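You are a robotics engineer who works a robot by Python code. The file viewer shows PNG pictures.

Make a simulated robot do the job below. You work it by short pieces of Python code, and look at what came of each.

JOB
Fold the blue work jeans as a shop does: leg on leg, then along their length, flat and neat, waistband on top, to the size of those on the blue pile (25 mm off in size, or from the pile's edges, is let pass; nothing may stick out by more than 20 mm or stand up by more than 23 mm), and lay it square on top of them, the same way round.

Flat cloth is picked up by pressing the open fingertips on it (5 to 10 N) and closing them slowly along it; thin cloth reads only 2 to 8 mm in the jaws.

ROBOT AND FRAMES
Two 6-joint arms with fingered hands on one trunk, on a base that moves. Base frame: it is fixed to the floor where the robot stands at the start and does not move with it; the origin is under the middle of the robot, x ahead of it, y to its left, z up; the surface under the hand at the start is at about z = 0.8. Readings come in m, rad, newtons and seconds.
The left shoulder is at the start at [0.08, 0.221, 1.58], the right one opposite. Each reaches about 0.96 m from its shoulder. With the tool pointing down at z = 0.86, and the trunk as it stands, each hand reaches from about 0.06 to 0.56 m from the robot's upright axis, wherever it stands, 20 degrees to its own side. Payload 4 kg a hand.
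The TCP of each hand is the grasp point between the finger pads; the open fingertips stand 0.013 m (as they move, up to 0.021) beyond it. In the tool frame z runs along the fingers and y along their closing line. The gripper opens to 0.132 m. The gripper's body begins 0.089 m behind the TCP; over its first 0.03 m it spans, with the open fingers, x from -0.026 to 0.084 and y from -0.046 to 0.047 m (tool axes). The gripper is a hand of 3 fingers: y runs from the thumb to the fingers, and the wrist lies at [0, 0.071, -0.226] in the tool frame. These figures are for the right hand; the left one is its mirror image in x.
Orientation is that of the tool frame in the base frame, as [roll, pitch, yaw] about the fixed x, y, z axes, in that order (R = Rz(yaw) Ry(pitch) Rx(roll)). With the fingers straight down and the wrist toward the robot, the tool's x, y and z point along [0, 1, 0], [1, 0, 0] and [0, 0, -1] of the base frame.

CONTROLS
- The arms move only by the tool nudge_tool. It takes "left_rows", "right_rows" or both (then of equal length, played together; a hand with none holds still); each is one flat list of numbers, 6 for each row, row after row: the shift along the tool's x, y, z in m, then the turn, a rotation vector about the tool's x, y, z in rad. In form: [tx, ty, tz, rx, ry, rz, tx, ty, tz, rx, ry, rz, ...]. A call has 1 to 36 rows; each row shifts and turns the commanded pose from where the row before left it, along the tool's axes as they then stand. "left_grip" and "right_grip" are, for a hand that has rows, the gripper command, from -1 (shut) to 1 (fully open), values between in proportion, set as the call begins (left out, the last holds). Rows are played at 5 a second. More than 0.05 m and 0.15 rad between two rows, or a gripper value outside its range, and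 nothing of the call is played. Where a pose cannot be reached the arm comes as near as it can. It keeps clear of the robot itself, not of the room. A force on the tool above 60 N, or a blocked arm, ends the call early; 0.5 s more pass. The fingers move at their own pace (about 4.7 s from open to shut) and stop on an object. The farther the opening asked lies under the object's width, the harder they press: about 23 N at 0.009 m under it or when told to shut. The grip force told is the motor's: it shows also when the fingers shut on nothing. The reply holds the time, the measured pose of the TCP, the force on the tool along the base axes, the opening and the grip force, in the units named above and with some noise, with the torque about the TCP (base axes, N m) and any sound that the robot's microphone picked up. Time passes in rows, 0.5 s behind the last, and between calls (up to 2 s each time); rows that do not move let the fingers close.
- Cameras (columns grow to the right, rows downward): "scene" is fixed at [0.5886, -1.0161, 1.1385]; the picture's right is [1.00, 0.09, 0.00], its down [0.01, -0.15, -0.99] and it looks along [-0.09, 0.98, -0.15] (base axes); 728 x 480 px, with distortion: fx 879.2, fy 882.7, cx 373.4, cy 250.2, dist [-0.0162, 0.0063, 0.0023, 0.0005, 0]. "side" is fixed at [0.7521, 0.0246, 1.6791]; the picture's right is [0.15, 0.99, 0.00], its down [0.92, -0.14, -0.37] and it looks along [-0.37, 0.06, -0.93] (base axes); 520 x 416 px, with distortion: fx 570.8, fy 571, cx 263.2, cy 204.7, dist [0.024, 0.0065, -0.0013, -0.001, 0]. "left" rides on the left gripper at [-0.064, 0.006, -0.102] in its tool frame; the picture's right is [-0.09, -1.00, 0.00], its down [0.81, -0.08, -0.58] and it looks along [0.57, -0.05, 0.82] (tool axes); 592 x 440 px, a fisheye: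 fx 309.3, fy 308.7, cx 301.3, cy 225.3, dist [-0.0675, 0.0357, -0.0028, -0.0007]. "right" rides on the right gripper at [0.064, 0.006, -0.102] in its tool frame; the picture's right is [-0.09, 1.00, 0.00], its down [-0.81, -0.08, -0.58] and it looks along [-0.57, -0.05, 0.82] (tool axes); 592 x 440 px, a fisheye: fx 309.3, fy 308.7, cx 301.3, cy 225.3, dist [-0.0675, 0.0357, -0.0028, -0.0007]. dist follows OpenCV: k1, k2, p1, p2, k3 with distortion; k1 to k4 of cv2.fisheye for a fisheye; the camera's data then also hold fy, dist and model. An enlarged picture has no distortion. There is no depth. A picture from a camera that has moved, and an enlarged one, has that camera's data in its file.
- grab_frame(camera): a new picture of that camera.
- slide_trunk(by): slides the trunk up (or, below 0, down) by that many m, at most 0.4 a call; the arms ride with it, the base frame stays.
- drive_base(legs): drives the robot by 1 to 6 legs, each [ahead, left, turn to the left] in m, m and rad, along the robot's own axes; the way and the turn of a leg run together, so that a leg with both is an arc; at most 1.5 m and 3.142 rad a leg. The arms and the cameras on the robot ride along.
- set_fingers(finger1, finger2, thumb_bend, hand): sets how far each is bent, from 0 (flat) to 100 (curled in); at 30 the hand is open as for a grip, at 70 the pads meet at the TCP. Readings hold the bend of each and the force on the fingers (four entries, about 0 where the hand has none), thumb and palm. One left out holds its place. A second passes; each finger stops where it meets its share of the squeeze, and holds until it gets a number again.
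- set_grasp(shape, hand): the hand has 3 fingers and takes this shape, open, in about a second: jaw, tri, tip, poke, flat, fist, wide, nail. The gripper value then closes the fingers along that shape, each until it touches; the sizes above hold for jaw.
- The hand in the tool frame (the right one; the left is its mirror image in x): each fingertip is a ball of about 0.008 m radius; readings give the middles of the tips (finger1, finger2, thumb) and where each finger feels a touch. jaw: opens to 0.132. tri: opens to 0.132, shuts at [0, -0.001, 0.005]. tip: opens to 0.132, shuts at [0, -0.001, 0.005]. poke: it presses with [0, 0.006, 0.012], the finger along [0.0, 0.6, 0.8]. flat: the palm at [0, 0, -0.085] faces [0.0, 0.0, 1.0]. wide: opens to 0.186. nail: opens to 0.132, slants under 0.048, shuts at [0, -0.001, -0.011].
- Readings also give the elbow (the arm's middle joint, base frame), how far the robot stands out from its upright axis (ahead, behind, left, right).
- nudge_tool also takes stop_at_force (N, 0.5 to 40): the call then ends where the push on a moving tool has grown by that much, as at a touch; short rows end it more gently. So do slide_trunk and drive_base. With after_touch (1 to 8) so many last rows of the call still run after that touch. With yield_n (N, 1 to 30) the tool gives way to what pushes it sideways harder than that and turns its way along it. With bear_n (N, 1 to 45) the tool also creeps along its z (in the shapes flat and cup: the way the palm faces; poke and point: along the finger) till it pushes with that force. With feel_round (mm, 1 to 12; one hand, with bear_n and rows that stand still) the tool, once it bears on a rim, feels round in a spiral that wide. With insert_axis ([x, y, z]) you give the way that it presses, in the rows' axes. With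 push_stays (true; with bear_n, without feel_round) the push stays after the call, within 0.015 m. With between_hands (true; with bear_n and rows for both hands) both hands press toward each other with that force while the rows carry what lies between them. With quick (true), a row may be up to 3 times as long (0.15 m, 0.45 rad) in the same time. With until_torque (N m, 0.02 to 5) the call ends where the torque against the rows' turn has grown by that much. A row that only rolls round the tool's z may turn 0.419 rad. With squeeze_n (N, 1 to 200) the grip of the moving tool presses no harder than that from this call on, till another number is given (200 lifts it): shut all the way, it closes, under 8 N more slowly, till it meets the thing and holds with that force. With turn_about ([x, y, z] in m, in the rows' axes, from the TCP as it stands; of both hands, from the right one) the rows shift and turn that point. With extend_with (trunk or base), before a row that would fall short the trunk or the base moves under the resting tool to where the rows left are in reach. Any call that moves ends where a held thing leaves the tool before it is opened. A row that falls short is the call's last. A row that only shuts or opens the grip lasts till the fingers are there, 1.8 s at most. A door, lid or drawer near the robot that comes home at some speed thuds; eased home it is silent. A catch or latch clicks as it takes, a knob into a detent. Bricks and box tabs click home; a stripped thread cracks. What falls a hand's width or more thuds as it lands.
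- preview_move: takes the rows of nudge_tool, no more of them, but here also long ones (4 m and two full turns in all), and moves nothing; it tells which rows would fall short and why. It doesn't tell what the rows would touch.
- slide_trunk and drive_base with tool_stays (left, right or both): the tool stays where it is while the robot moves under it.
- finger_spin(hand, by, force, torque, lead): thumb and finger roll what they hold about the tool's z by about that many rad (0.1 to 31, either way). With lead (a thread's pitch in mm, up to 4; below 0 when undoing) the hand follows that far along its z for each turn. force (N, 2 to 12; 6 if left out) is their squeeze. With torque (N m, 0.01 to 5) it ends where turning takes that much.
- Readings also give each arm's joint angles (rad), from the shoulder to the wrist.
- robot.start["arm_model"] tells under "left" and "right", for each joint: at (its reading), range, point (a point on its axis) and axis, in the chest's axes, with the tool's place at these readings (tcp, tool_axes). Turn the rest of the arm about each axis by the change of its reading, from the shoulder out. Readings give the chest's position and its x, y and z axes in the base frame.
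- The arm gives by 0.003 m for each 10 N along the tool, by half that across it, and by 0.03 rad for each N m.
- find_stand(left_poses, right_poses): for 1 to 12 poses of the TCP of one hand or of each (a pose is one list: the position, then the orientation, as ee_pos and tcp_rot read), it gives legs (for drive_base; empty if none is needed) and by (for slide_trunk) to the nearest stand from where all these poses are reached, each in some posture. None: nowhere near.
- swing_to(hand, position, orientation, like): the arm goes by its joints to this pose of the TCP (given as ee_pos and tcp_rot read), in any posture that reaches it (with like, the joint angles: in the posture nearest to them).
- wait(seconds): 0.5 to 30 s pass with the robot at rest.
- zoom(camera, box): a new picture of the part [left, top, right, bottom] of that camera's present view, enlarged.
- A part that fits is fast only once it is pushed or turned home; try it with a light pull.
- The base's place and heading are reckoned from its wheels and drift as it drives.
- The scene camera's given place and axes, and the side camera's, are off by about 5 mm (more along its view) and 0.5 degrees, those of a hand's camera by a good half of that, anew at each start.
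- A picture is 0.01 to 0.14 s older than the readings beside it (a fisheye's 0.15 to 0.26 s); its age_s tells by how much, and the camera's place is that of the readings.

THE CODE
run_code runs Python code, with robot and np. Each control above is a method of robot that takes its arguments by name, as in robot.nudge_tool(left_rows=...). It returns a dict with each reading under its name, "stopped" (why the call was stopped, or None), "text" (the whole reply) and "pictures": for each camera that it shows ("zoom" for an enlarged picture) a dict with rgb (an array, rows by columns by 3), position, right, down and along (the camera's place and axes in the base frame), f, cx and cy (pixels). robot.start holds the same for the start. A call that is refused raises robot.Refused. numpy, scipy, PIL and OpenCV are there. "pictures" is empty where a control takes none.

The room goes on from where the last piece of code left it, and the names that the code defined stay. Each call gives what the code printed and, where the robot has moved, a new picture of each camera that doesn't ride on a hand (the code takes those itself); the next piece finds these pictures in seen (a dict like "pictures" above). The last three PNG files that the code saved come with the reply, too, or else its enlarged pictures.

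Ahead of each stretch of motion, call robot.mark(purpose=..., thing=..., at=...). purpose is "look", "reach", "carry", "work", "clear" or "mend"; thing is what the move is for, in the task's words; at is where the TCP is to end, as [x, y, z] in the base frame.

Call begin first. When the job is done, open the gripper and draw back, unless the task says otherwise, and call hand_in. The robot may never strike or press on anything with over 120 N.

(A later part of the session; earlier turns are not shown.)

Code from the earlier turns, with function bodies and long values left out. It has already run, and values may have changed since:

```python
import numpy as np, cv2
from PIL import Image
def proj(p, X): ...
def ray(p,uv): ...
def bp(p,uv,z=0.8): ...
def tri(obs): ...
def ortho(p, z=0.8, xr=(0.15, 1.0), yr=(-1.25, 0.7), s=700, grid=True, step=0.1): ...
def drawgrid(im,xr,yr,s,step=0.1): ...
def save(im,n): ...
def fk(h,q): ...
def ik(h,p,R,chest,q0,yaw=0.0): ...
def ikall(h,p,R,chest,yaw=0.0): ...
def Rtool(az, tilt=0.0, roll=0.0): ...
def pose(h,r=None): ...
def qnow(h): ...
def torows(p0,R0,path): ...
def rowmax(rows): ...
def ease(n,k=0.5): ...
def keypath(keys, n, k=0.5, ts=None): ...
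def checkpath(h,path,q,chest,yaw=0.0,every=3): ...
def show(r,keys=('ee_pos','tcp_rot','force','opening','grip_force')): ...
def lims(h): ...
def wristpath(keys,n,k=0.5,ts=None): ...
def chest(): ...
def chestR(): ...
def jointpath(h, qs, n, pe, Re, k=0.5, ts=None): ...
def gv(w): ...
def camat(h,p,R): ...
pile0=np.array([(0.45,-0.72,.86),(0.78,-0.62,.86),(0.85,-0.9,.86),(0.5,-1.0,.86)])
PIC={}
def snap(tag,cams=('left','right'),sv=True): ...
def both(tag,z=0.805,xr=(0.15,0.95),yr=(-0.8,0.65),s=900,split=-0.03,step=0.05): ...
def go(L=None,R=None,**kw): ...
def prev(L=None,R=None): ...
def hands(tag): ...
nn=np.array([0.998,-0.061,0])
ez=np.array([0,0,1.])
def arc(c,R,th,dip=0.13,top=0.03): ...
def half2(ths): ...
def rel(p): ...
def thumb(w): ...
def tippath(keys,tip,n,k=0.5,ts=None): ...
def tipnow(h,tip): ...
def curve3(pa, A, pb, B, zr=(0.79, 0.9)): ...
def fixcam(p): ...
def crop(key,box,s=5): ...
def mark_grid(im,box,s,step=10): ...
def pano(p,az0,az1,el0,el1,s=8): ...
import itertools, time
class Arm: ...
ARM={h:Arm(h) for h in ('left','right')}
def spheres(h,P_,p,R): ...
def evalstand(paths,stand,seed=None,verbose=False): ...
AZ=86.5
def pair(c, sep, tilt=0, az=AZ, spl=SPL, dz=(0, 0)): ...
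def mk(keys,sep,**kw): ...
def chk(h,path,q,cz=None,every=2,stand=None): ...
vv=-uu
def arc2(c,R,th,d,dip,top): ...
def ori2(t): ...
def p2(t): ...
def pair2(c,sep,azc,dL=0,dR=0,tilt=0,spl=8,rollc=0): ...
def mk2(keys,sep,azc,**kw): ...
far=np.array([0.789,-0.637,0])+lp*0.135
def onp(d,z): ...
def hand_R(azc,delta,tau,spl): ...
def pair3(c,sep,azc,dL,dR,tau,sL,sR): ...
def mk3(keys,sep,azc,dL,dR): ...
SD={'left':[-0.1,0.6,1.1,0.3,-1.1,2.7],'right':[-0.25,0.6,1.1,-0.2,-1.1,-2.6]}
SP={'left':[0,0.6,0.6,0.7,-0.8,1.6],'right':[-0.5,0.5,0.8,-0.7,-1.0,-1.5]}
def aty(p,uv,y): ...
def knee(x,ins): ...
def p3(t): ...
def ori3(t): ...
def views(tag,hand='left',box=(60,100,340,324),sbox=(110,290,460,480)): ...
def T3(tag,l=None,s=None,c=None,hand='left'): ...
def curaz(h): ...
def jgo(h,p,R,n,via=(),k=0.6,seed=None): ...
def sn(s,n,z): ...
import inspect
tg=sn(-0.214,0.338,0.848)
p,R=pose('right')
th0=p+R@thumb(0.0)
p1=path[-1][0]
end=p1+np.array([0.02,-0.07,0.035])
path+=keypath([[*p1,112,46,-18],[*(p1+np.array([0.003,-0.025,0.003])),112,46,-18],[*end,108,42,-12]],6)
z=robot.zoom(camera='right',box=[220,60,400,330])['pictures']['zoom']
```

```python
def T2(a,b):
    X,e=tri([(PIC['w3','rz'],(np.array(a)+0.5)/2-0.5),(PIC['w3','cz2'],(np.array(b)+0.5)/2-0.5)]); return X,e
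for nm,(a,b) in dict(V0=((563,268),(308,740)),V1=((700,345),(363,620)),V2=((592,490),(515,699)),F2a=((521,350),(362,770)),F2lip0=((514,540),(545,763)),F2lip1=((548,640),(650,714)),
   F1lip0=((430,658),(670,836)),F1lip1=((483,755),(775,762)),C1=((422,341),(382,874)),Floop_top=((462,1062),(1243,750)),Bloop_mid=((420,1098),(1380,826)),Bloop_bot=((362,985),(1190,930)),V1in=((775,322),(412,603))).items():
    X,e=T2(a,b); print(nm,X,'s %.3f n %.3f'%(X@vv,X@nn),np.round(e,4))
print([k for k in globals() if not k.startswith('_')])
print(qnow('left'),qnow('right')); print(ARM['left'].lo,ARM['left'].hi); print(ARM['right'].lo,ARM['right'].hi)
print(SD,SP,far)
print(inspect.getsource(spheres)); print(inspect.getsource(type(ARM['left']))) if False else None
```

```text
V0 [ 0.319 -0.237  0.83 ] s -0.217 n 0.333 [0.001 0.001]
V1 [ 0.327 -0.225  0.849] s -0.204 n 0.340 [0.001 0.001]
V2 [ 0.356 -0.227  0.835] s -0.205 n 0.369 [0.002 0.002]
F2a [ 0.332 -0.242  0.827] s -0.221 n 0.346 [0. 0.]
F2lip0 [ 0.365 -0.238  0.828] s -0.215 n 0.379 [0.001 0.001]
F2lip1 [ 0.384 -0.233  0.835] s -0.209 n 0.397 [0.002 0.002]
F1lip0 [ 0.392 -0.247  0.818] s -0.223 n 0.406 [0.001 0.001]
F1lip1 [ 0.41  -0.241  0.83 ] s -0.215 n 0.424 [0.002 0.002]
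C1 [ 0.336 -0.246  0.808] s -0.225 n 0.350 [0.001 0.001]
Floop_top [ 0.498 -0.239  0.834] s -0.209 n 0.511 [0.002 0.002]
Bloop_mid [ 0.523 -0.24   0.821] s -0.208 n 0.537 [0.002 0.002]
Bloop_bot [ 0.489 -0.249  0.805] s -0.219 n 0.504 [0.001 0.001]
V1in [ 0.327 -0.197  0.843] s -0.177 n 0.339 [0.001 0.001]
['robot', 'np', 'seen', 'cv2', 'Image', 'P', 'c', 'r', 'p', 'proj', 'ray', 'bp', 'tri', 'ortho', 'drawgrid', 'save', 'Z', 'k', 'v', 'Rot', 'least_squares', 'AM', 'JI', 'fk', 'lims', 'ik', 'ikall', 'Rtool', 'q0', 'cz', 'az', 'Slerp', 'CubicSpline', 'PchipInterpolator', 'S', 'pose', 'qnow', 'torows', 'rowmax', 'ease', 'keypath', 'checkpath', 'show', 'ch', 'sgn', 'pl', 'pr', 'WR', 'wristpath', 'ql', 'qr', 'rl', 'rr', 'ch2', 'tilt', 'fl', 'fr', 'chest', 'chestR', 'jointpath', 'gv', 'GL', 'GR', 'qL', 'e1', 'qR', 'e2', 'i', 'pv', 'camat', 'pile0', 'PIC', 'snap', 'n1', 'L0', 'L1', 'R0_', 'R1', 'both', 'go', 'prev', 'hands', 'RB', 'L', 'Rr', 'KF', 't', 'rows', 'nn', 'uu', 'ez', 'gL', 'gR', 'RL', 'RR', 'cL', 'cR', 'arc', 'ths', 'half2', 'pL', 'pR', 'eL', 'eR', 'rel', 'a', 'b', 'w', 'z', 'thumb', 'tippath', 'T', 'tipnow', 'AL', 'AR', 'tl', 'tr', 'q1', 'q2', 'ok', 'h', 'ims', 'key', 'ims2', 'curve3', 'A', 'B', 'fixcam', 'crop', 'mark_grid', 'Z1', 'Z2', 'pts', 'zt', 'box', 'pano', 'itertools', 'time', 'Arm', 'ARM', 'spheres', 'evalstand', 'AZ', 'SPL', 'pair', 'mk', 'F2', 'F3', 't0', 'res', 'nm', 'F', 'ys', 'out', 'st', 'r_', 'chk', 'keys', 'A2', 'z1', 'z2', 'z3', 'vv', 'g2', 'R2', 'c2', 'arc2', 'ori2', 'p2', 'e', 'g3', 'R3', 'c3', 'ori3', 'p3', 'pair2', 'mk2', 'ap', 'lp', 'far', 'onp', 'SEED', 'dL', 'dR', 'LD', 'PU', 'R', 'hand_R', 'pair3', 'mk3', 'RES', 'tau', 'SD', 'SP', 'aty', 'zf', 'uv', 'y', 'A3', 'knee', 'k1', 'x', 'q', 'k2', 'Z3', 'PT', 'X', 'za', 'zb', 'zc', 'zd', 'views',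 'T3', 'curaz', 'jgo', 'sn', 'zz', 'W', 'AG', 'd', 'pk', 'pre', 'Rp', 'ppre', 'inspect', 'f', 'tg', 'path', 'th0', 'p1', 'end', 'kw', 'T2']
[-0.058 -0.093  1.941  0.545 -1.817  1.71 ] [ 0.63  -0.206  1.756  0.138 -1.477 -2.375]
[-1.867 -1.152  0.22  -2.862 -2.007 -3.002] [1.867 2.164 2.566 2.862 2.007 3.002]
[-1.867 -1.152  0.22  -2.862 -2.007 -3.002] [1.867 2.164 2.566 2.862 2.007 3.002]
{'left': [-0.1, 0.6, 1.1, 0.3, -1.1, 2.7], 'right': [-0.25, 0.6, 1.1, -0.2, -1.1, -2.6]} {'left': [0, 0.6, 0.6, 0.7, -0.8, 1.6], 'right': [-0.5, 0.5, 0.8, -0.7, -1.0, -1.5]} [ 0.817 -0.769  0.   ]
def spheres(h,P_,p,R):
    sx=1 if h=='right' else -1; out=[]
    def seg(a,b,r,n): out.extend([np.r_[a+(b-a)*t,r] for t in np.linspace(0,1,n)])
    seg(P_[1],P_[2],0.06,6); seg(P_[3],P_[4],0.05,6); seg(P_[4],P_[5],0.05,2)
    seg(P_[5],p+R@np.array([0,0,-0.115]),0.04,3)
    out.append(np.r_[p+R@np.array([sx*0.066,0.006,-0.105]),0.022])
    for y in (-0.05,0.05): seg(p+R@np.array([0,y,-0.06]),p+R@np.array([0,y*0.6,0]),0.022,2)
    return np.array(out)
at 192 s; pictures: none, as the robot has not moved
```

```python
def HR(delta,tau,spl,azc=AZ): return hand_R(azc,delta,tau,spl)
# sign check of splay: left positive should lean the wrist outward (+n)
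for sp in (8,-8):
    R=HR(0,45,sp); print(sp,'wrist offset n,s,z',np.array([nn,vv,ez])@(R@np.array([0,0.071,-0.226])))
def pickposes(dL,dR,sL,sR,nL=0.445,tL=45,tR=35):
    L=[(sn(-0.27,nL,0.87),HR(dL,tL,sL)),(sn(-0.25,nL,0.835),HR(dL,tL,sL)),(sn(-0.17,nL,0.83),HR(dL,tL,sL)),(sn(-0.155,nL,0.90),HR(dL,tL-10,sL)),(sn(-0.155,nL,0.90),HR(dL,tL-10,sL)),(sn(-0.10,nL,1.0),HR(dL,10,sL))]
    R=[(sn(-0.195,0.299,0.818),HR(dR,tR,-sR)),(sn(-0.185,0.315,0.91),HR(dR,tR,-sR)),(sn(-0.185,0.315,0.91),HR(dR,tR,-sR)),(sn(-0.175,0.305,0.91),HR(dR,tR,-sR)),(sn(-0.155,0.335,0.90),HR(dR,tR,-sR)),(sn(-0.10,0.335,1.0),HR(dR,10,-sR))]
    return {'left':L,'right':R}
t0=time.time(); res=[]
for dL,dR,sL,sR in [(0,0,10,10),(-20,0,10,10),(-20,10,10,12),(-35,0,8,10)]:
    PP=pickposes(dL,dR,sL,sR); best=[]
    for xb,yb,psi,cz in itertools.product((-0.08,-0.02,0.04),(-0.25,-0.1,0.05,0.2),(0,-20,-35,-50),(1.3,1.38,1.46)):
        o=evalstand(PP,(xb,yb,psi,cz),SP)
        if o: best.append((round(min(o[0]/5,o[1]),3),round(o[0],2),round(o[1],3),xb,yb,psi,cz))
    best.sort(reverse=True); print((dL,dR,sL,sR),len(best),time.time()-t0)
    for b in best[:6]: print('   ',b)
```

```text
8 wrist offset n,s,z [ 0.031 -0.108  0.208]
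-8 wrist offset n,s,z [-0.031 -0.108  0.208]
(0, 0, 10, 10) 2 2.0328969955444336
    (np.float64(0.009), np.float64(0.05), np.float64(0.029), -0.02, 0.05, -50, 1.46)
    (np.float64(0.0), np.float64(0.0), np.float64(0.043), 0.04, 0.05, -50, 1.46)
(-20, 0, 10, 10) 1 3.8403286933898926
    (np.float64(0.0), np.float64(0.0), np.float64(0.056), 0.04, 0.05, -50, 1.46)
(-20, 10, 10, 12) 1 5.359217643737793
    (np.float64(0.01), np.float64(0.05), np.float64(0.051), 0.04, 0.05, -50, 1.46)
(-35, 0, 8, 10) 0 6.712867021560669
at 192 s; pictures: none, as the robot has not moved
```

```python
for h in ('left','right'):
    print(h); 
    for j in robot.start['arm_model'][h]['joints'] if 'joints' in robot.start['arm_model'][h] else robot.start['arm_model'][h].items(): print('  ',j)
o=evalstand(pickposes(0,0,10,10),(-0.02,0.05,-50,1.46),SP,True)
o=evalstand(pickposes(0,0,10,10),(0.0,0.0,-35,1.42),SP,True)
o=evalstand(pickposes(0,0,10,10),(0.0,-0.15,0,1.42),SP,True)
```

```text
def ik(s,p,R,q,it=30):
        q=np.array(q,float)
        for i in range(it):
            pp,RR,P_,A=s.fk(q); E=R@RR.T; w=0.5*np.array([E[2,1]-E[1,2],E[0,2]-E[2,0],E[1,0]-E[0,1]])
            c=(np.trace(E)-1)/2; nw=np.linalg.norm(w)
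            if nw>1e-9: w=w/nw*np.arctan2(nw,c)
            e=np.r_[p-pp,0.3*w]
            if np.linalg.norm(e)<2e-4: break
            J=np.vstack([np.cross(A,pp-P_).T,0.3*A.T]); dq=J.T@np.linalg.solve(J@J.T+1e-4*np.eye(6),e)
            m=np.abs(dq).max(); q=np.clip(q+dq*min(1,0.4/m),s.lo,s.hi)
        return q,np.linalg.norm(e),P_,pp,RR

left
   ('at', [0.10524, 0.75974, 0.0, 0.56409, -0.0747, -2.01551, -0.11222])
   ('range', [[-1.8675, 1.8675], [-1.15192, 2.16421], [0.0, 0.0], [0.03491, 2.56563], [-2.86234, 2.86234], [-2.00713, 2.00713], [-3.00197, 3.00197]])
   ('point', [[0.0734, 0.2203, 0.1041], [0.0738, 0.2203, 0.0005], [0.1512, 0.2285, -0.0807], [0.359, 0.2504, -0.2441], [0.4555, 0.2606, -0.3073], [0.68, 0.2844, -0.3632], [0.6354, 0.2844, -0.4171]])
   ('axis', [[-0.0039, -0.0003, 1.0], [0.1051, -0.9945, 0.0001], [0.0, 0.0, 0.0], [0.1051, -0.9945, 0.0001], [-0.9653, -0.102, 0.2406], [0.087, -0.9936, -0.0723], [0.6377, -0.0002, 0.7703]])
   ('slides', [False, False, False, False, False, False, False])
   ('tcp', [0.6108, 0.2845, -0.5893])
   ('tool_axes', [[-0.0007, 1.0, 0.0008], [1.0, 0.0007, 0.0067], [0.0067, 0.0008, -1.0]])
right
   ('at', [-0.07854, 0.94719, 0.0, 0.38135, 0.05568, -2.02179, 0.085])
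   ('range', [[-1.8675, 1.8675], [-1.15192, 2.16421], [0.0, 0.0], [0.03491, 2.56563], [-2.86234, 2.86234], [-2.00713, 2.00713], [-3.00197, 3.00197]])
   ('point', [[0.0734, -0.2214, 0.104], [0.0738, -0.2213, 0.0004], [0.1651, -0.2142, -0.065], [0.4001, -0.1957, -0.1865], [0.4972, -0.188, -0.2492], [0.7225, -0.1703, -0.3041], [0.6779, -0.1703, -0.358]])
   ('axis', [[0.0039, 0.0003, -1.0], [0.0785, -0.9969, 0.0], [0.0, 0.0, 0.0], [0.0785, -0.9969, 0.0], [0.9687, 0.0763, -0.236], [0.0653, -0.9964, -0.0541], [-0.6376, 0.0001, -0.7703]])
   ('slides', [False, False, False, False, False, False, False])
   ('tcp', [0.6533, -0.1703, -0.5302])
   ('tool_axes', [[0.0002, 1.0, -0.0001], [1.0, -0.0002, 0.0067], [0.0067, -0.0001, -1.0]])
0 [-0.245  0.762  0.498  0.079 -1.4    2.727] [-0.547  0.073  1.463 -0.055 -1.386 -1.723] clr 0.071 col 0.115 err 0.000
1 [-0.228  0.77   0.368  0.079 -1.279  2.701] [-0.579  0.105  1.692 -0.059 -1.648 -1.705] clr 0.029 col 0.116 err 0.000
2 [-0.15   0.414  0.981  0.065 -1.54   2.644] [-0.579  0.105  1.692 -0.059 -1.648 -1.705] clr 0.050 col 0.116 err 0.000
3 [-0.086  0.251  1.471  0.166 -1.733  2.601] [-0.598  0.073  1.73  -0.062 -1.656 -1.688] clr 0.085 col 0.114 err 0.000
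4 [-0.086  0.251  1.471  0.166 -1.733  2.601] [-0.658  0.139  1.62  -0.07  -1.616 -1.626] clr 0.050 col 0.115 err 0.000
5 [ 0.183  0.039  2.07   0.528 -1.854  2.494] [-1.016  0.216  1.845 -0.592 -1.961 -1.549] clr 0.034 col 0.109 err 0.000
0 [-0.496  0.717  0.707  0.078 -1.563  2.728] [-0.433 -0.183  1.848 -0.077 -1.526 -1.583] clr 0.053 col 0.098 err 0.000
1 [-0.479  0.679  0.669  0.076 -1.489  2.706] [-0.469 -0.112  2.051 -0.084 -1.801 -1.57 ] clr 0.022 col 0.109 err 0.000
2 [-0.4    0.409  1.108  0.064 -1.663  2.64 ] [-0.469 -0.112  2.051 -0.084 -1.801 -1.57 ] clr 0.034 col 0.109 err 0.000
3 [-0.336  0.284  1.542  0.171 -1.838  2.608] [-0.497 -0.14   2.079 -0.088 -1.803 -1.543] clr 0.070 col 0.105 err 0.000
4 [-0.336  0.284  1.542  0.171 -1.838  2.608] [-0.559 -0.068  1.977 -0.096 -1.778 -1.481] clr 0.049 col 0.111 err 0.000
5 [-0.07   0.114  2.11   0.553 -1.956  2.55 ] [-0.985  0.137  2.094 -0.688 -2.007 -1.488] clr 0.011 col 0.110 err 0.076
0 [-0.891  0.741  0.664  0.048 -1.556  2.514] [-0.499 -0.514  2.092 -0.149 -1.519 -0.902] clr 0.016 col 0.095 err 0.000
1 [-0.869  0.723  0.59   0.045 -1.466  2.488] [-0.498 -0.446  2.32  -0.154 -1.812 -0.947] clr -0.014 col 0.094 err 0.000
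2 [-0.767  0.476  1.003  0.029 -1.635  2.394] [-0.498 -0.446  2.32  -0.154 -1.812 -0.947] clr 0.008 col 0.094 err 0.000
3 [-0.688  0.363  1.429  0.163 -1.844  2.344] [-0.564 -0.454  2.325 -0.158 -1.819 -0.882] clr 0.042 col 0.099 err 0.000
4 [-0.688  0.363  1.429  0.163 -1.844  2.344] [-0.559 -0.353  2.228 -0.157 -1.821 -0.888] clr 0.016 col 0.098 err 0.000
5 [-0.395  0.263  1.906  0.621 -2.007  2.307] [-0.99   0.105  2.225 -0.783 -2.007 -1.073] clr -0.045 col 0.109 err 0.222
at 192 s; pictures: none, as the robot has not moved
```

```python
z=robot.zoom(camera='side',box=[90,160,230,300])['pictures']['zoom']; PIC['w3','sz2']=z; print(z['rgb'].shape)
im=np.clip((z['rgb'].astype(float)-60)*2.0,0,255).astype(np.uint8)
im=cv2.resize(im,None,fx=2,fy=2,interpolation=cv2.INTER_CUBIC)
c=PIC['w3','cz2']
for k,uv in enumerate([(880,387),(922,405),(960,450),(1080,490),(1280,580),(1418,375),(475,303)]):
    d=ray(c,(np.array(uv)+0.5)/2-0.5); d=d[1] if isinstance(d,tuple) else d
    for zz in (0.82,0.83,0.84,0.85):
        X=bp(c,(np.array(uv)+0.5)/2-0.5,zz); u=(proj(z,X)+0.5)*2-0.5
        if np.all(np.abs(u)<3000):
            cv2.circle(im,tuple(int(v) for v in u),2,(255,0,0),-1); cv2.putText(im,'%d:%d'%(k,zz*1000-800),tuple(int(v)+3 for v in u),0,0.4,(255,255,0),1)
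Image.fromarray(im).save('a.png')
```

```text
(417, 520, 3)
Traceback (most recent call last):
  File "code84", line 10, in <module>
    cv2.circle(im,tuple(int(v) for v in u),2,(255,0,0),-1); cv2.putText(im,'%d:%d'%(k,zz*1000-800),tuple(int(v)+3 for v in u),0,0.4,(255,255,0),1)
                  ~~~~~^^^^^^^^^^^^^^^^^^^
  File "code84", line 10, in <genexpr>
    cv2.circle(im,tuple(int(v) for v in u),2,(255,0,0),-1); cv2.putText(im,'%d:%d'%(k,zz*1000-800),tuple(int(v)+3 for v in u),0,0.4,(255,255,0),1)
                        ~~~^^^
TypeError: only length-1 arrays can be converted to Python scalars
at 192 s; pictures: 295_zoom.png
```

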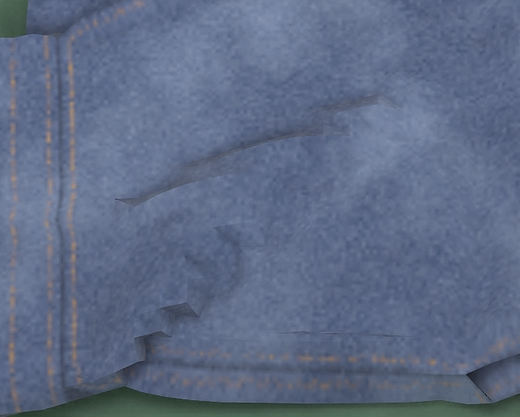

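```python
z=PIC['w3','sz2']
im=np.clip((z['rgb'].astype(float)-60)*2.0,0,255).astype(np.uint8)
im=cv2.resize(im,None,fx=2.5,fy=2.5,interpolation=cv2.INTER_CUBIC)
for k,uv in enumerate([(880,387),(922,405),(960,450),(1080,490),(1280,580),(1418,375)]):
    for zz in (0.82,0.83,0.84,0.85):
        X=np.ravel(bp(c,(np.array(uv)+0.5)/2-0.5,zz)); u=np.ravel((proj(z,X)+0.5)*2.5-0.5)
        print(k,zz,'s %.3f n %.3f'%(X@vv,X@nn),end=' | ')
        if np.all(np.abs(u)<3000):
            cv2.circle(im,tuple(int(v) for v in u),3,(255,0,0),-1); cv2.putText(im,'%d:%d'%(k,round(zz*1000-800)),tuple(int(v)+3 for v in u),0,0.5,(255,255,0),1)
    print()
Image.fromarray(im).save('a.png')
```

```text
0 0.82 s 0.060 n 0.372 | 0 0.83 s 0.027 n 0.381 | 0 0.84 s -0.005 n 0.390 | 0 0.85 s -0.038 n 0.398 | 
1 0.82 s 0.047 n 0.386 | 1 0.83 s 0.014 n 0.395 | 1 0.84 s -0.018 n 0.403 | 1 0.85 s -0.050 n 0.411 | 
2 0.82 s 0.012 n 0.404 | 2 0.83 s -0.019 n 0.412 | 2 0.84 s -0.050 n 0.420 | 2 0.85 s -0.081 n 0.427 | 
3 0.82 s -0.013 n 0.439 | 3 0.83 s -0.043 n 0.445 | 3 0.84 s -0.074 n 0.452 | 3 0.85 s -0.104 n 0.459 | 
4 0.82 s -0.067 n 0.495 | 4 0.83 s -0.096 n 0.500 | 4 0.84 s -0.125 n 0.505 | 4 0.85 s -0.153 n 0.510 | 
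5 0.82 s 0.091 n 0.503 | 5 0.83 s 0.058 n 0.508 | 5 0.84 s 0.024 n 0.513 | 5 0.85 s -0.009 n 0.517 |
at 192 s; pictures: a.png
```

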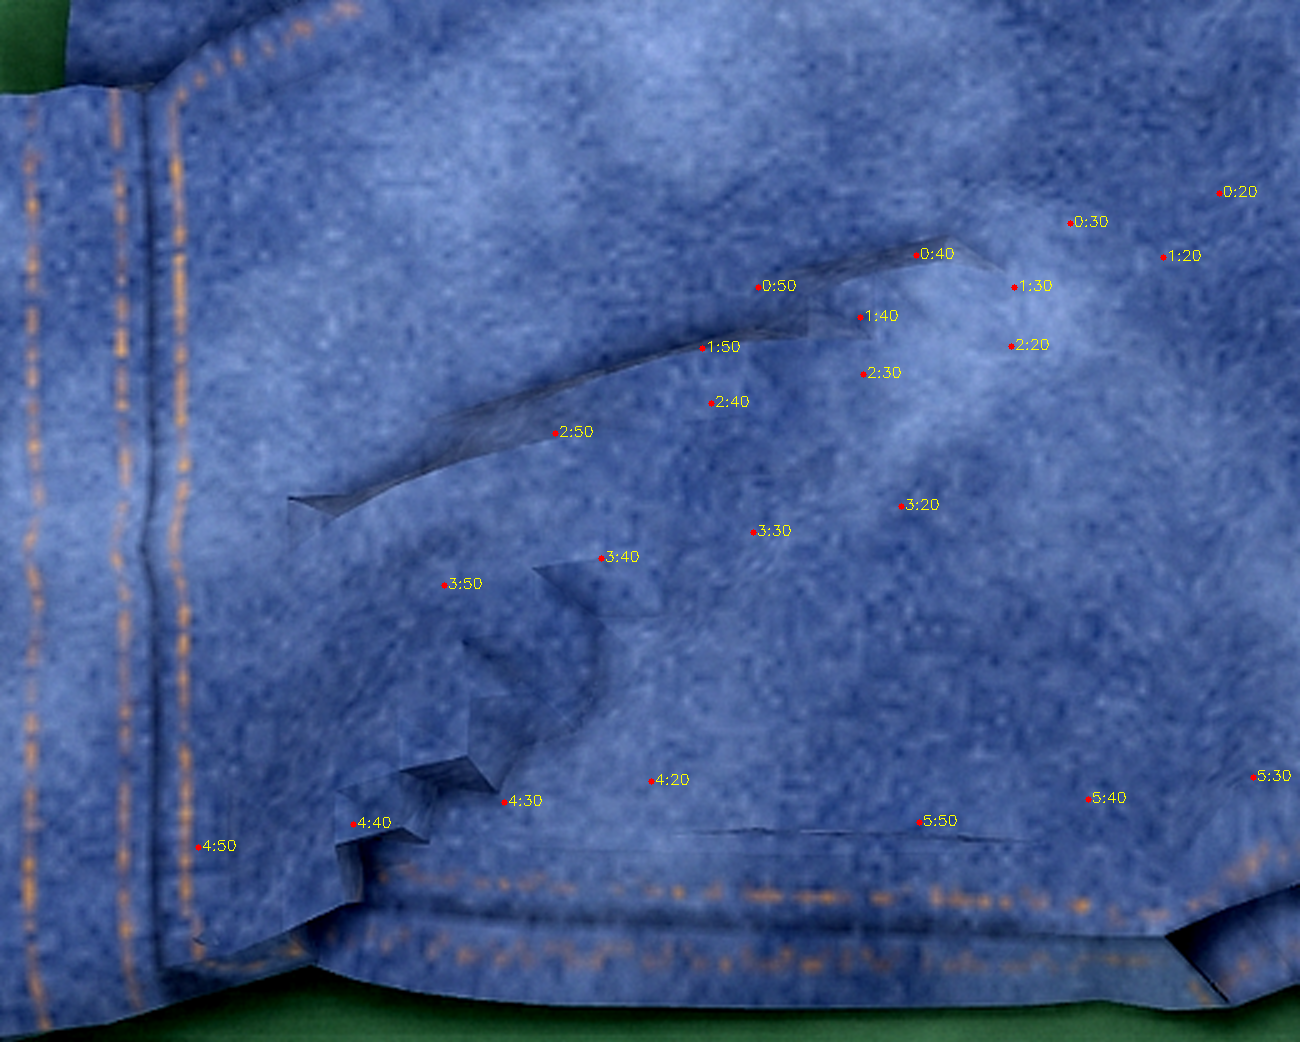

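```python
p,R=pose('right'); w=0.05
t0_=p+R@thumb(w)
keys=[[*t0_,108,42,-12],[*sn(-0.235,0.341,0.885),104,30,-6],[*sn(-0.192,0.340,0.868),100,18,0],[*sn(-0.190,0.341,0.856),100,16,0],[*sn(-0.190,0.344,0.843),100,16,0],[*sn(-0.190,0.344,0.833),100,16,0]]
path=tippath(keys,thumb(w),13,k=0.4,ts=[0,2.2,4.4,5.8,7.4,9])
q=chk('right',path,qnow('right'),every=3)
robot.mark(purpose='work',thing='blue work jeans',at=[float(v) for v in path[-1][0]])
r=show(go(R=path,right_grip=gv(w)))
r=show(robot.nudge_tool(right_rows=[0]*6*5,bear_n=10))
print('thumb',tipnow('right',thumb(w)))
views('w4','right')
```

```text
r 0 [ 0.333 -0.279  0.899] [ 0.564 -0.251  1.82   0.095 -1.465 -2.319] err 0.000 elb [ 0.029 -0.192  1.153] wr [ 0.318 -0.374  1.115]
  r 3 [ 0.319 -0.223  0.905] [ 0.213 -0.383  1.982 -0.151 -1.451 -1.961] err 0.000 elb [-0.026 -0.199  1.163] wr [ 0.31  -0.272  1.136]
  r 6 [ 0.323 -0.181  0.878] [-0.173 -0.347  1.893 -0.403 -1.55  -1.563] err 0.000 elb [-0.014 -0.237  1.16 ] wr [ 0.322 -0.179  1.114]
  r 9 [ 0.326 -0.18   0.857] [-0.189 -0.329  1.819 -0.42  -1.506 -1.526] err 0.000 elb [-0.007 -0.238  1.158] wr [ 0.325 -0.174  1.094]
  r 12 [ 0.326 -0.18   0.847] [-0.189 -0.323  1.782 -0.421 -1.478 -1.513] err 0.000 elb [-0.005 -0.237  1.158] wr [ 0.325 -0.174  1.083]
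right err 0.0002 margin 0.46 step 0.19
t 195.4 stopped: None
  left {'ee_pos': [0.4198, 0.1702, 0.9704], 'tcp_rot': [2.969, -0.007, 3.078], 'force': [-0.4, 0.8, -0.5], 'opening': 0.0698, 'grip_force': 0.0}
  right {'ee_pos': [0.3261, -0.1797, 0.8465], 'tcp_rot': [2.859, 0.003, -2.961], 'force': [0.8, 0.6, 0.7], 'opening': 0.0499, 'grip_force': 0.0}
  chest [0.0018, -0.0, 1.5254] base [0.001, -0.0006, 0.0]
t 196.5 stopped: None
  left {'ee_pos': [0.4197, 0.1702, 0.9705], 'tcp_rot': [2.969, -0.007, 3.078], 'force': [-0.3, 0.6, -0.7], 'opening': 0.0698, 'grip_force': 0.0}
  right {'ee_pos': [0.3262, -0.1771, 0.8368], 'tcp_rot': [2.862, 0.005, -2.962], 'force': [1.6, 0.5, 5.3], 'opening': 0.0486, 'grip_force': 0.0}
  chest [0.0015, 0.0001, 1.5255] base [0.001, -0.0006, 0.0]
thumb [ 0.332 -0.208  0.823]
at 197 s; pictures: scene, side, a.png, b.png, c.png
```

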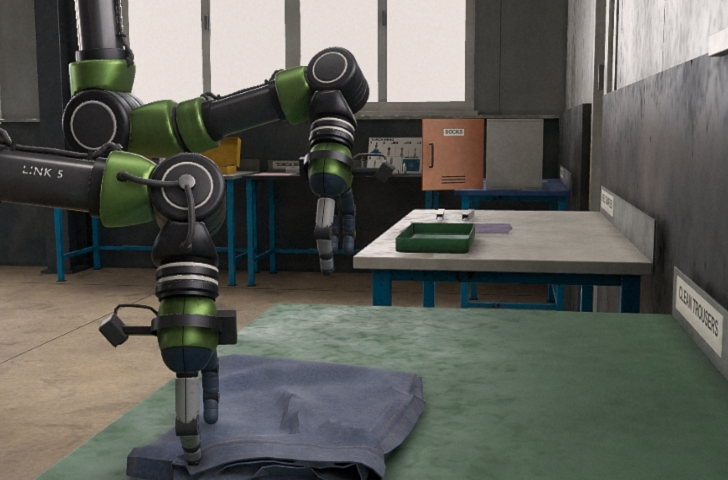

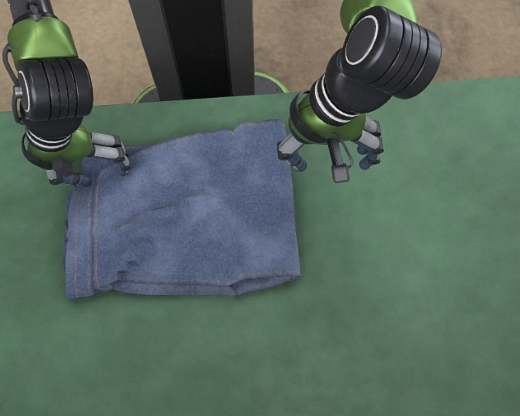

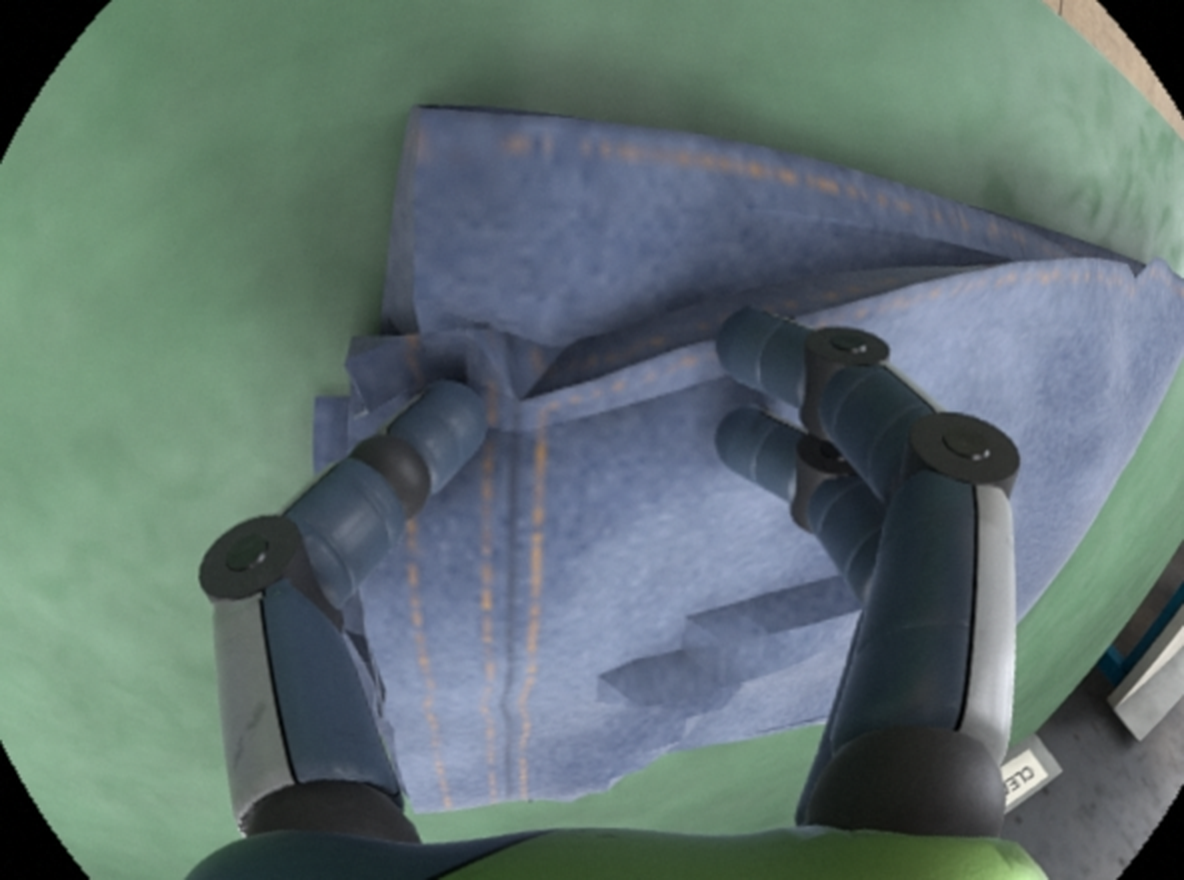

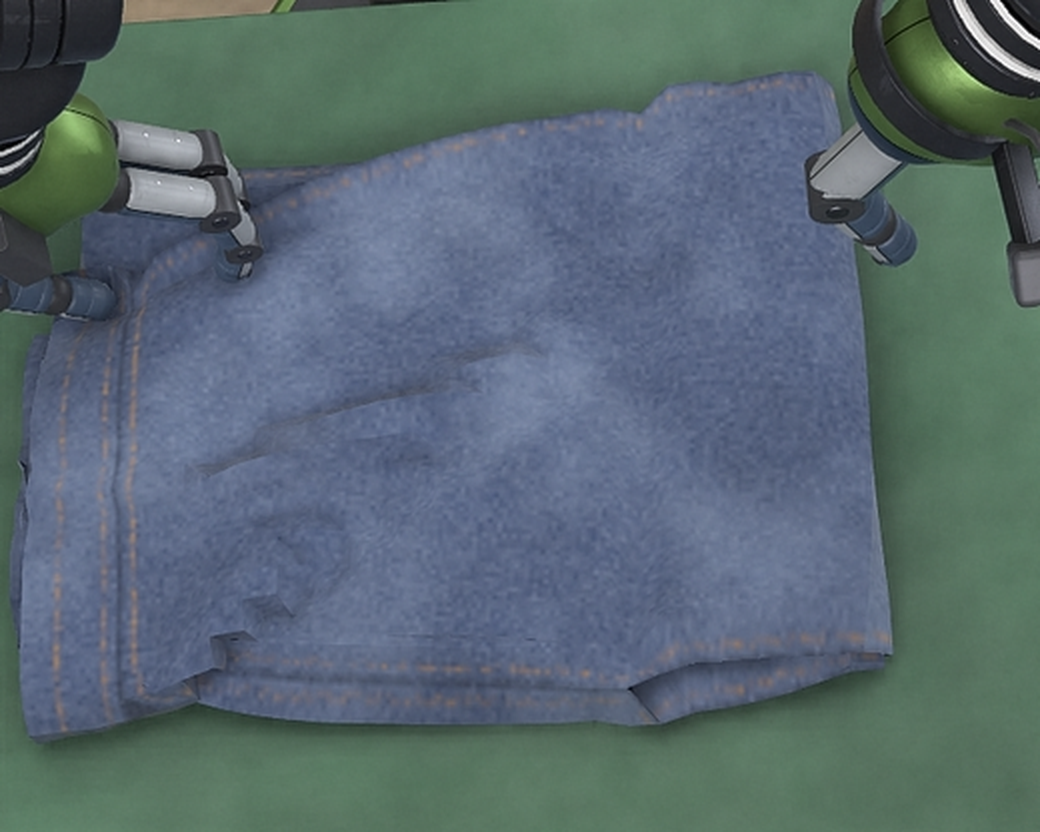

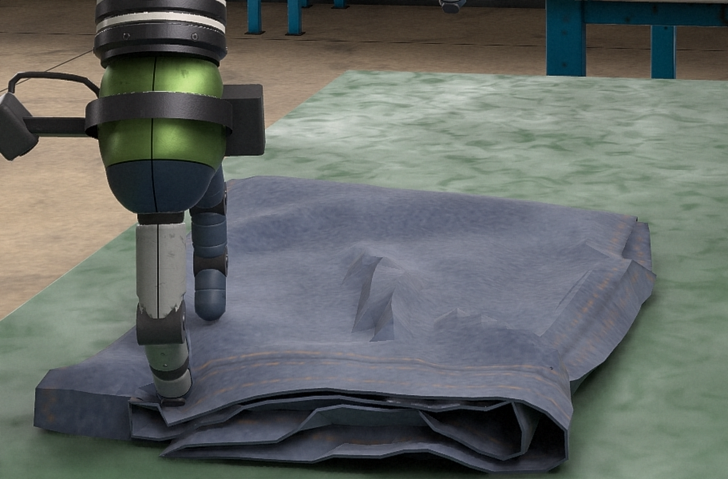

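```python
p,R=pose('right')
d=np.array([np.cos(np.radians(10)),np.sin(np.radians(10)),0])
a=sn(-0.078,0.372,0.850)
keys=[[*p,100,16,0],[*(p+[0,0.003,0.022]),100,14,0],[*sn(-0.11,0.355,0.872),100,6,0],[*a,100,0,0],[*(a+d*0.03-ez*0.002),100,0,0],[*(a+d*0.075-ez*0.002),100,0,0],[*(a+d*0.09+ez*0.012),100,0,0],[*(a+d*0.07+ez*0.06-vv*0.03),100,8,0]]
path=keypath(keys,26,k=0.3,ts=[0,2.5,5.5,9,13,19,21.5,25])
q=chk('right',path,qnow('right'),every=0)
robot.mark(purpose='work',thing='blue work jeans',at=[float(v) for v in a+d*0.075])
r=show(go(R=path))
views('w5','right')
```

```text
right err 0.0001 margin 0.25 step 0.09
t 202.6 stopped: None
  left {'ee_pos': [0.4196, 0.1702, 0.9706], 'tcp_rot': [2.969, -0.007, 3.078], 'force': [-0.5, 0.4, -0.8], 'opening': 0.0698, 'grip_force': 0.0}
  right {'ee_pos': [0.4322, -0.1181, 0.9084], 'tcp_rot': [3.0, -0.002, -2.97], 'force': [0.9, 0.3, -0.2], 'opening': 0.0502, 'grip_force': 0.1}
  chest [0.0022, 0.0001, 1.5254] base [0.001, -0.0006, 0.0]
at 203 s; pictures: scene, side, a.png, b.png, c.png
```

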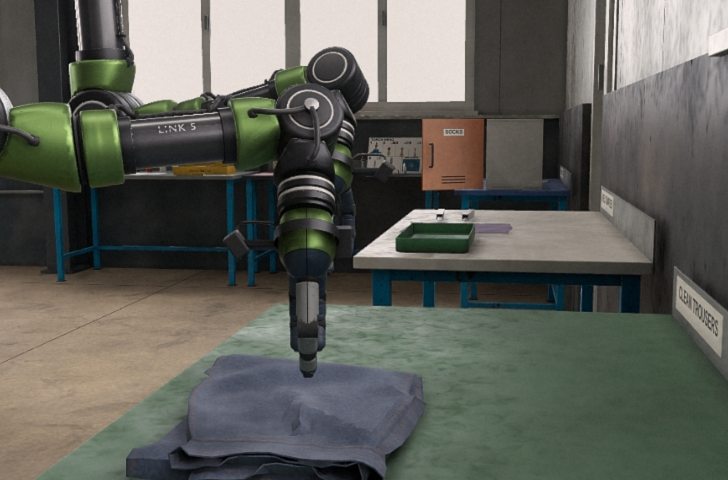

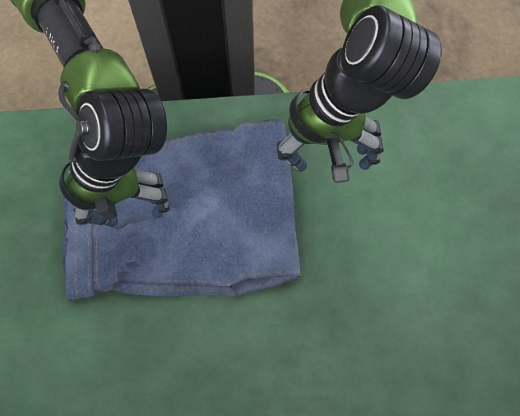

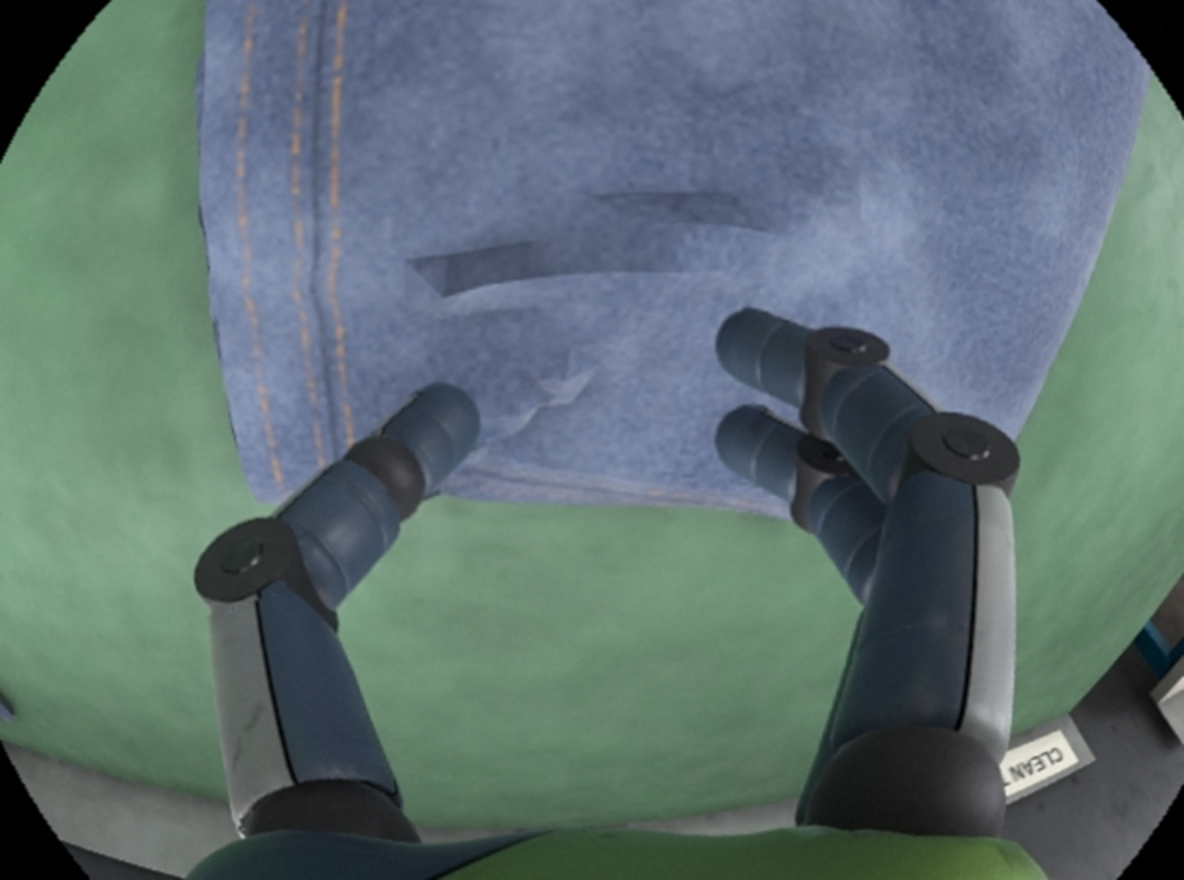

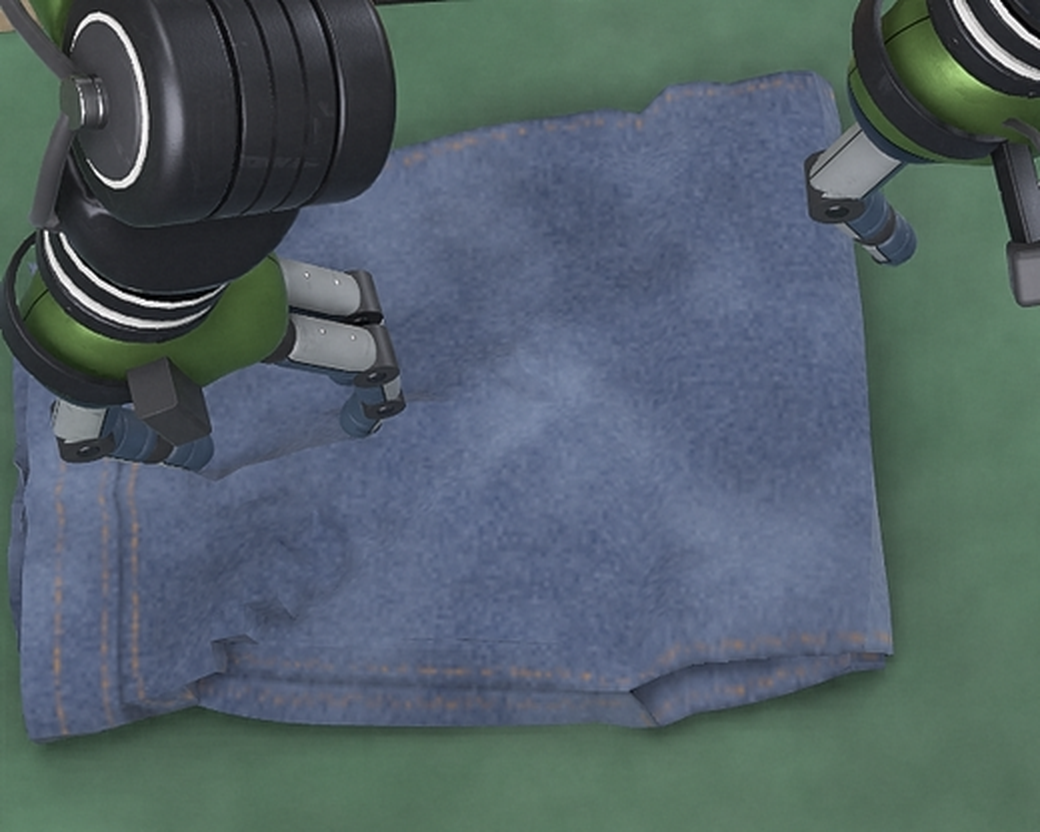

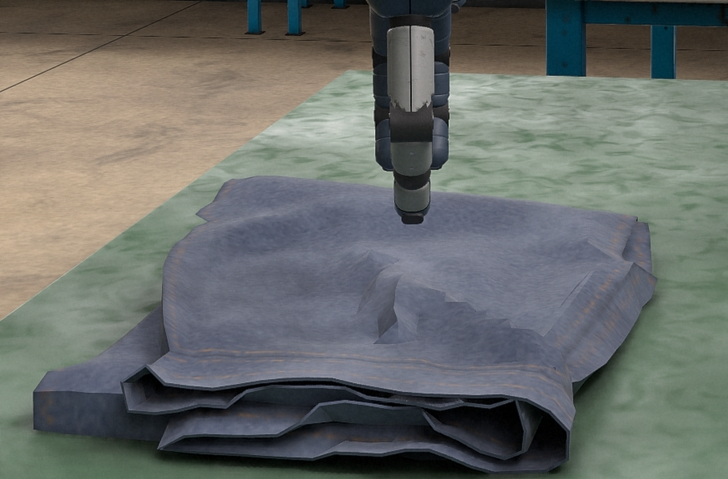

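```python
print(type(pile0), list(pile0.keys()) if isinstance(pile0,dict) else '')
print(list(PIC.keys()))
for k,v in PIC.items():
    if k[1] in('left','right'):
        X=np.array([[0.63,-0.8,0.85],[0.88,-0.77,0.85]]); u=proj(v,X); d=X-np.array(v['position']); a=np.degrees(np.arccos(d@np.array(v['along'])/np.linalg.norm(d,axis=1)))
        if (a<62).any(): print(k,np.round(v['position'],2),np.round(a),np.round(u).tolist())
```

```text
<class 'numpy.ndarray'> 
[('p1', 'left'), ('p1', 'right'), ('p2', 'left'), ('p2', 'right'), ('p3', 'left'), ('p3', 'right'), ('p4', 'left'), ('p4', 'right'), ('p5', 'left'), ('p5', 'right'), ('p6', 'left'), ('p6', 'right'), ('p7', 'left'), ('p7', 'right'), ('p8', 'left'), ('p8', 'right'), ('p9', 'left'), ('p9', 'right'), ('p9', 'side'), ('p9', 'scene'), ('p10', 'left'), ('p10', 'right'), ('p11', 'left'), ('p11', 'right'), ('p12', 'left'), ('p12', 'right'), ('p13', 'left'), ('p13', 'right'), ('p14', 'left'), ('p14', 'right'), ('p15', 'left'), ('p15', 'right'), ('p16', 'left'), ('p16', 'right'), ('p16', 'side'), ('p17', 'left'), ('p17', 'right'), ('p18', 'left'), ('p18', 'right'), ('p19', 'left'), ('p19', 'right'), ('p20', 'right'), ('p21', 'right'), ('p22', 'side'), ('p22', 'right'), ('p23', 'side'), ('p23', 'right'), ('p24', 'side'), ('p24', 'left'), ('p25', 'right'), ('p26', 'right'), ('p27', 'left'), ('p28', 'left'), ('p29', 'side'), ('p29', 'left'), ('p30', 'side'), ('p30', 'left'), ('p30', 'sz'), ('p30', 'cz'), ('p31', 'side'), ('p31', 'left'), ('p31', 'sz'), ('p31', 'cz'), ('p32', 'side'), ('p32', 'right'), ('p32', 'sz'), ('p32', 'cz'), ('p33', 'side'), ('p33', 'right'), ('p33', 'sz'), ('p33', 'cz'), ('p34', 'side'), ('p34', 'right'), ('p34', 'sz'), ('p34', 'cz'), ('p35', 'side'), ('p35', 'right'), ('p35', 'sz'), ('p35', 'cz'), ('p36',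 'side'), ('p36', 'right'), ('p36', 'sz'), ('p36', 'cz'), ('p37', 'side'), ('p37', 'right'), ('p37', 'sz'), ('p37', 'cz'), ('p38', 'side'), ('p38', 'right'), ('p38', 'sz'), ('p38', 'cz'), ('p39', 'side'), ('p39', 'right'), ('p39', 'sz'), ('p39', 'cz'), ('p40', 'side'), ('p40', 'right'), ('p40', 'sz'), ('p40', 'cz'), ('p41', 'side'), ('p41', 'right'), ('p41', 'sz'), ('p41', 'cz'), ('w0', 'side'), ('w0', 'right'), ('w0', 'sz'), ('w0', 'cz'), ('w1', 'side'), ('w1', 'right'), ('w1', 'sz'), ('w1', 'cz'), ('w2', 'side'), ('w2', 'right'), ('w2', 'sz'), ('w2', 'cz'), ('w3', 'side'), ('w3', 'right'), ('w3', 'sz'), ('w3', 'cz'), ('w3', 'cz2'), ('w3', 'rz'), ('w3', 'left'), ('w3', 'sz2'), ('w4', 'side'), ('w4', 'right'), ('w4', 'sz'), ('w4', 'cz'), ('w5', 'side'), ('w5', 'right'), ('w5', 'sz'), ('w5', 'cz')]
('p1', 'right') [ 0.76 -0.22  1.15] [20. 34.] [[400.0, 265.0], [476.0, 175.0]]
('p2', 'left') [0.77 0.45 1.26] [37. 36.] [[257.0, 416.0], [319.0, 416.0]]
('p2', 'right') [ 0.73 -0.58  1.26] [65. 59.] [[353.0, -107.0], [169.0, -54.0]]
('p3', 'left') [0.77 0.45 0.99] [49. 49.] [[253.0, 477.0], [321.0, 478.0]]
('p4', 'left') [0.77 0.45 0.92] [52. 52.] [[254.0, 493.0], [323.0, 494.0]]
('p5', 'left') [0.75 0.45 0.92] [52. 52.] [[261.0, 491.0], [330.0, 495.0]]
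('p6', 'left') [0.54 0.47 1.08] [43. 41.] [[299.0, 451.0], [360.0, 433.0]]
('p7', 'left') [0.38 0.48 0.97] [42. 36.] [[318.0, 443.0], [364.0, 405.0]]
('p7', 'right') [ 0.3  -0.55  0.98] [71. 61.] [[112.0, -94.0], [73.0, 3.0]]
('p8', 'left') [0.33 0.48 0.91] [41. 35.] [[328.0, 439.0], [369.0, 398.0]]
('p8', 'right') [ 0.23 -0.55  0.91] [71. 61.] [[82.0, -70.0], [71.0, 9.0]]
('p9', 'left') [0.31 0.48 0.94] [47. 47.] [[363.0, 464.0], [419.0, 441.0]]
('p25', 'right') [ 0.35 -0.13  0.93] [52. 60.] [[446.0, 457.0], [541.0, 422.0]]
('p26', 'right') [ 0.26 -0.4   1.07] [28. 30.] [[354.0, 362.0], [433.0, 318.0]]
at 203 s; pictures: none, as the robot has not moved
```

```python
for k,f in ((('p1','right'),'a.png'),(('p26','right'),'b.png')):
    Image.fromarray(PIC[k]['rgb']).resize((1184,880),Image.LANCZOS).save(f)
sc=fixcam(robot.grab_frame(camera='scene')['pictures']['scene']); PIC['w5','scene']=sc
Image.fromarray(sc['rgb']).resize((1456,960),Image.LANCZOS).save('c.png')
```

```text
at 203 s; pictures: a.png, b.png, c.png
```

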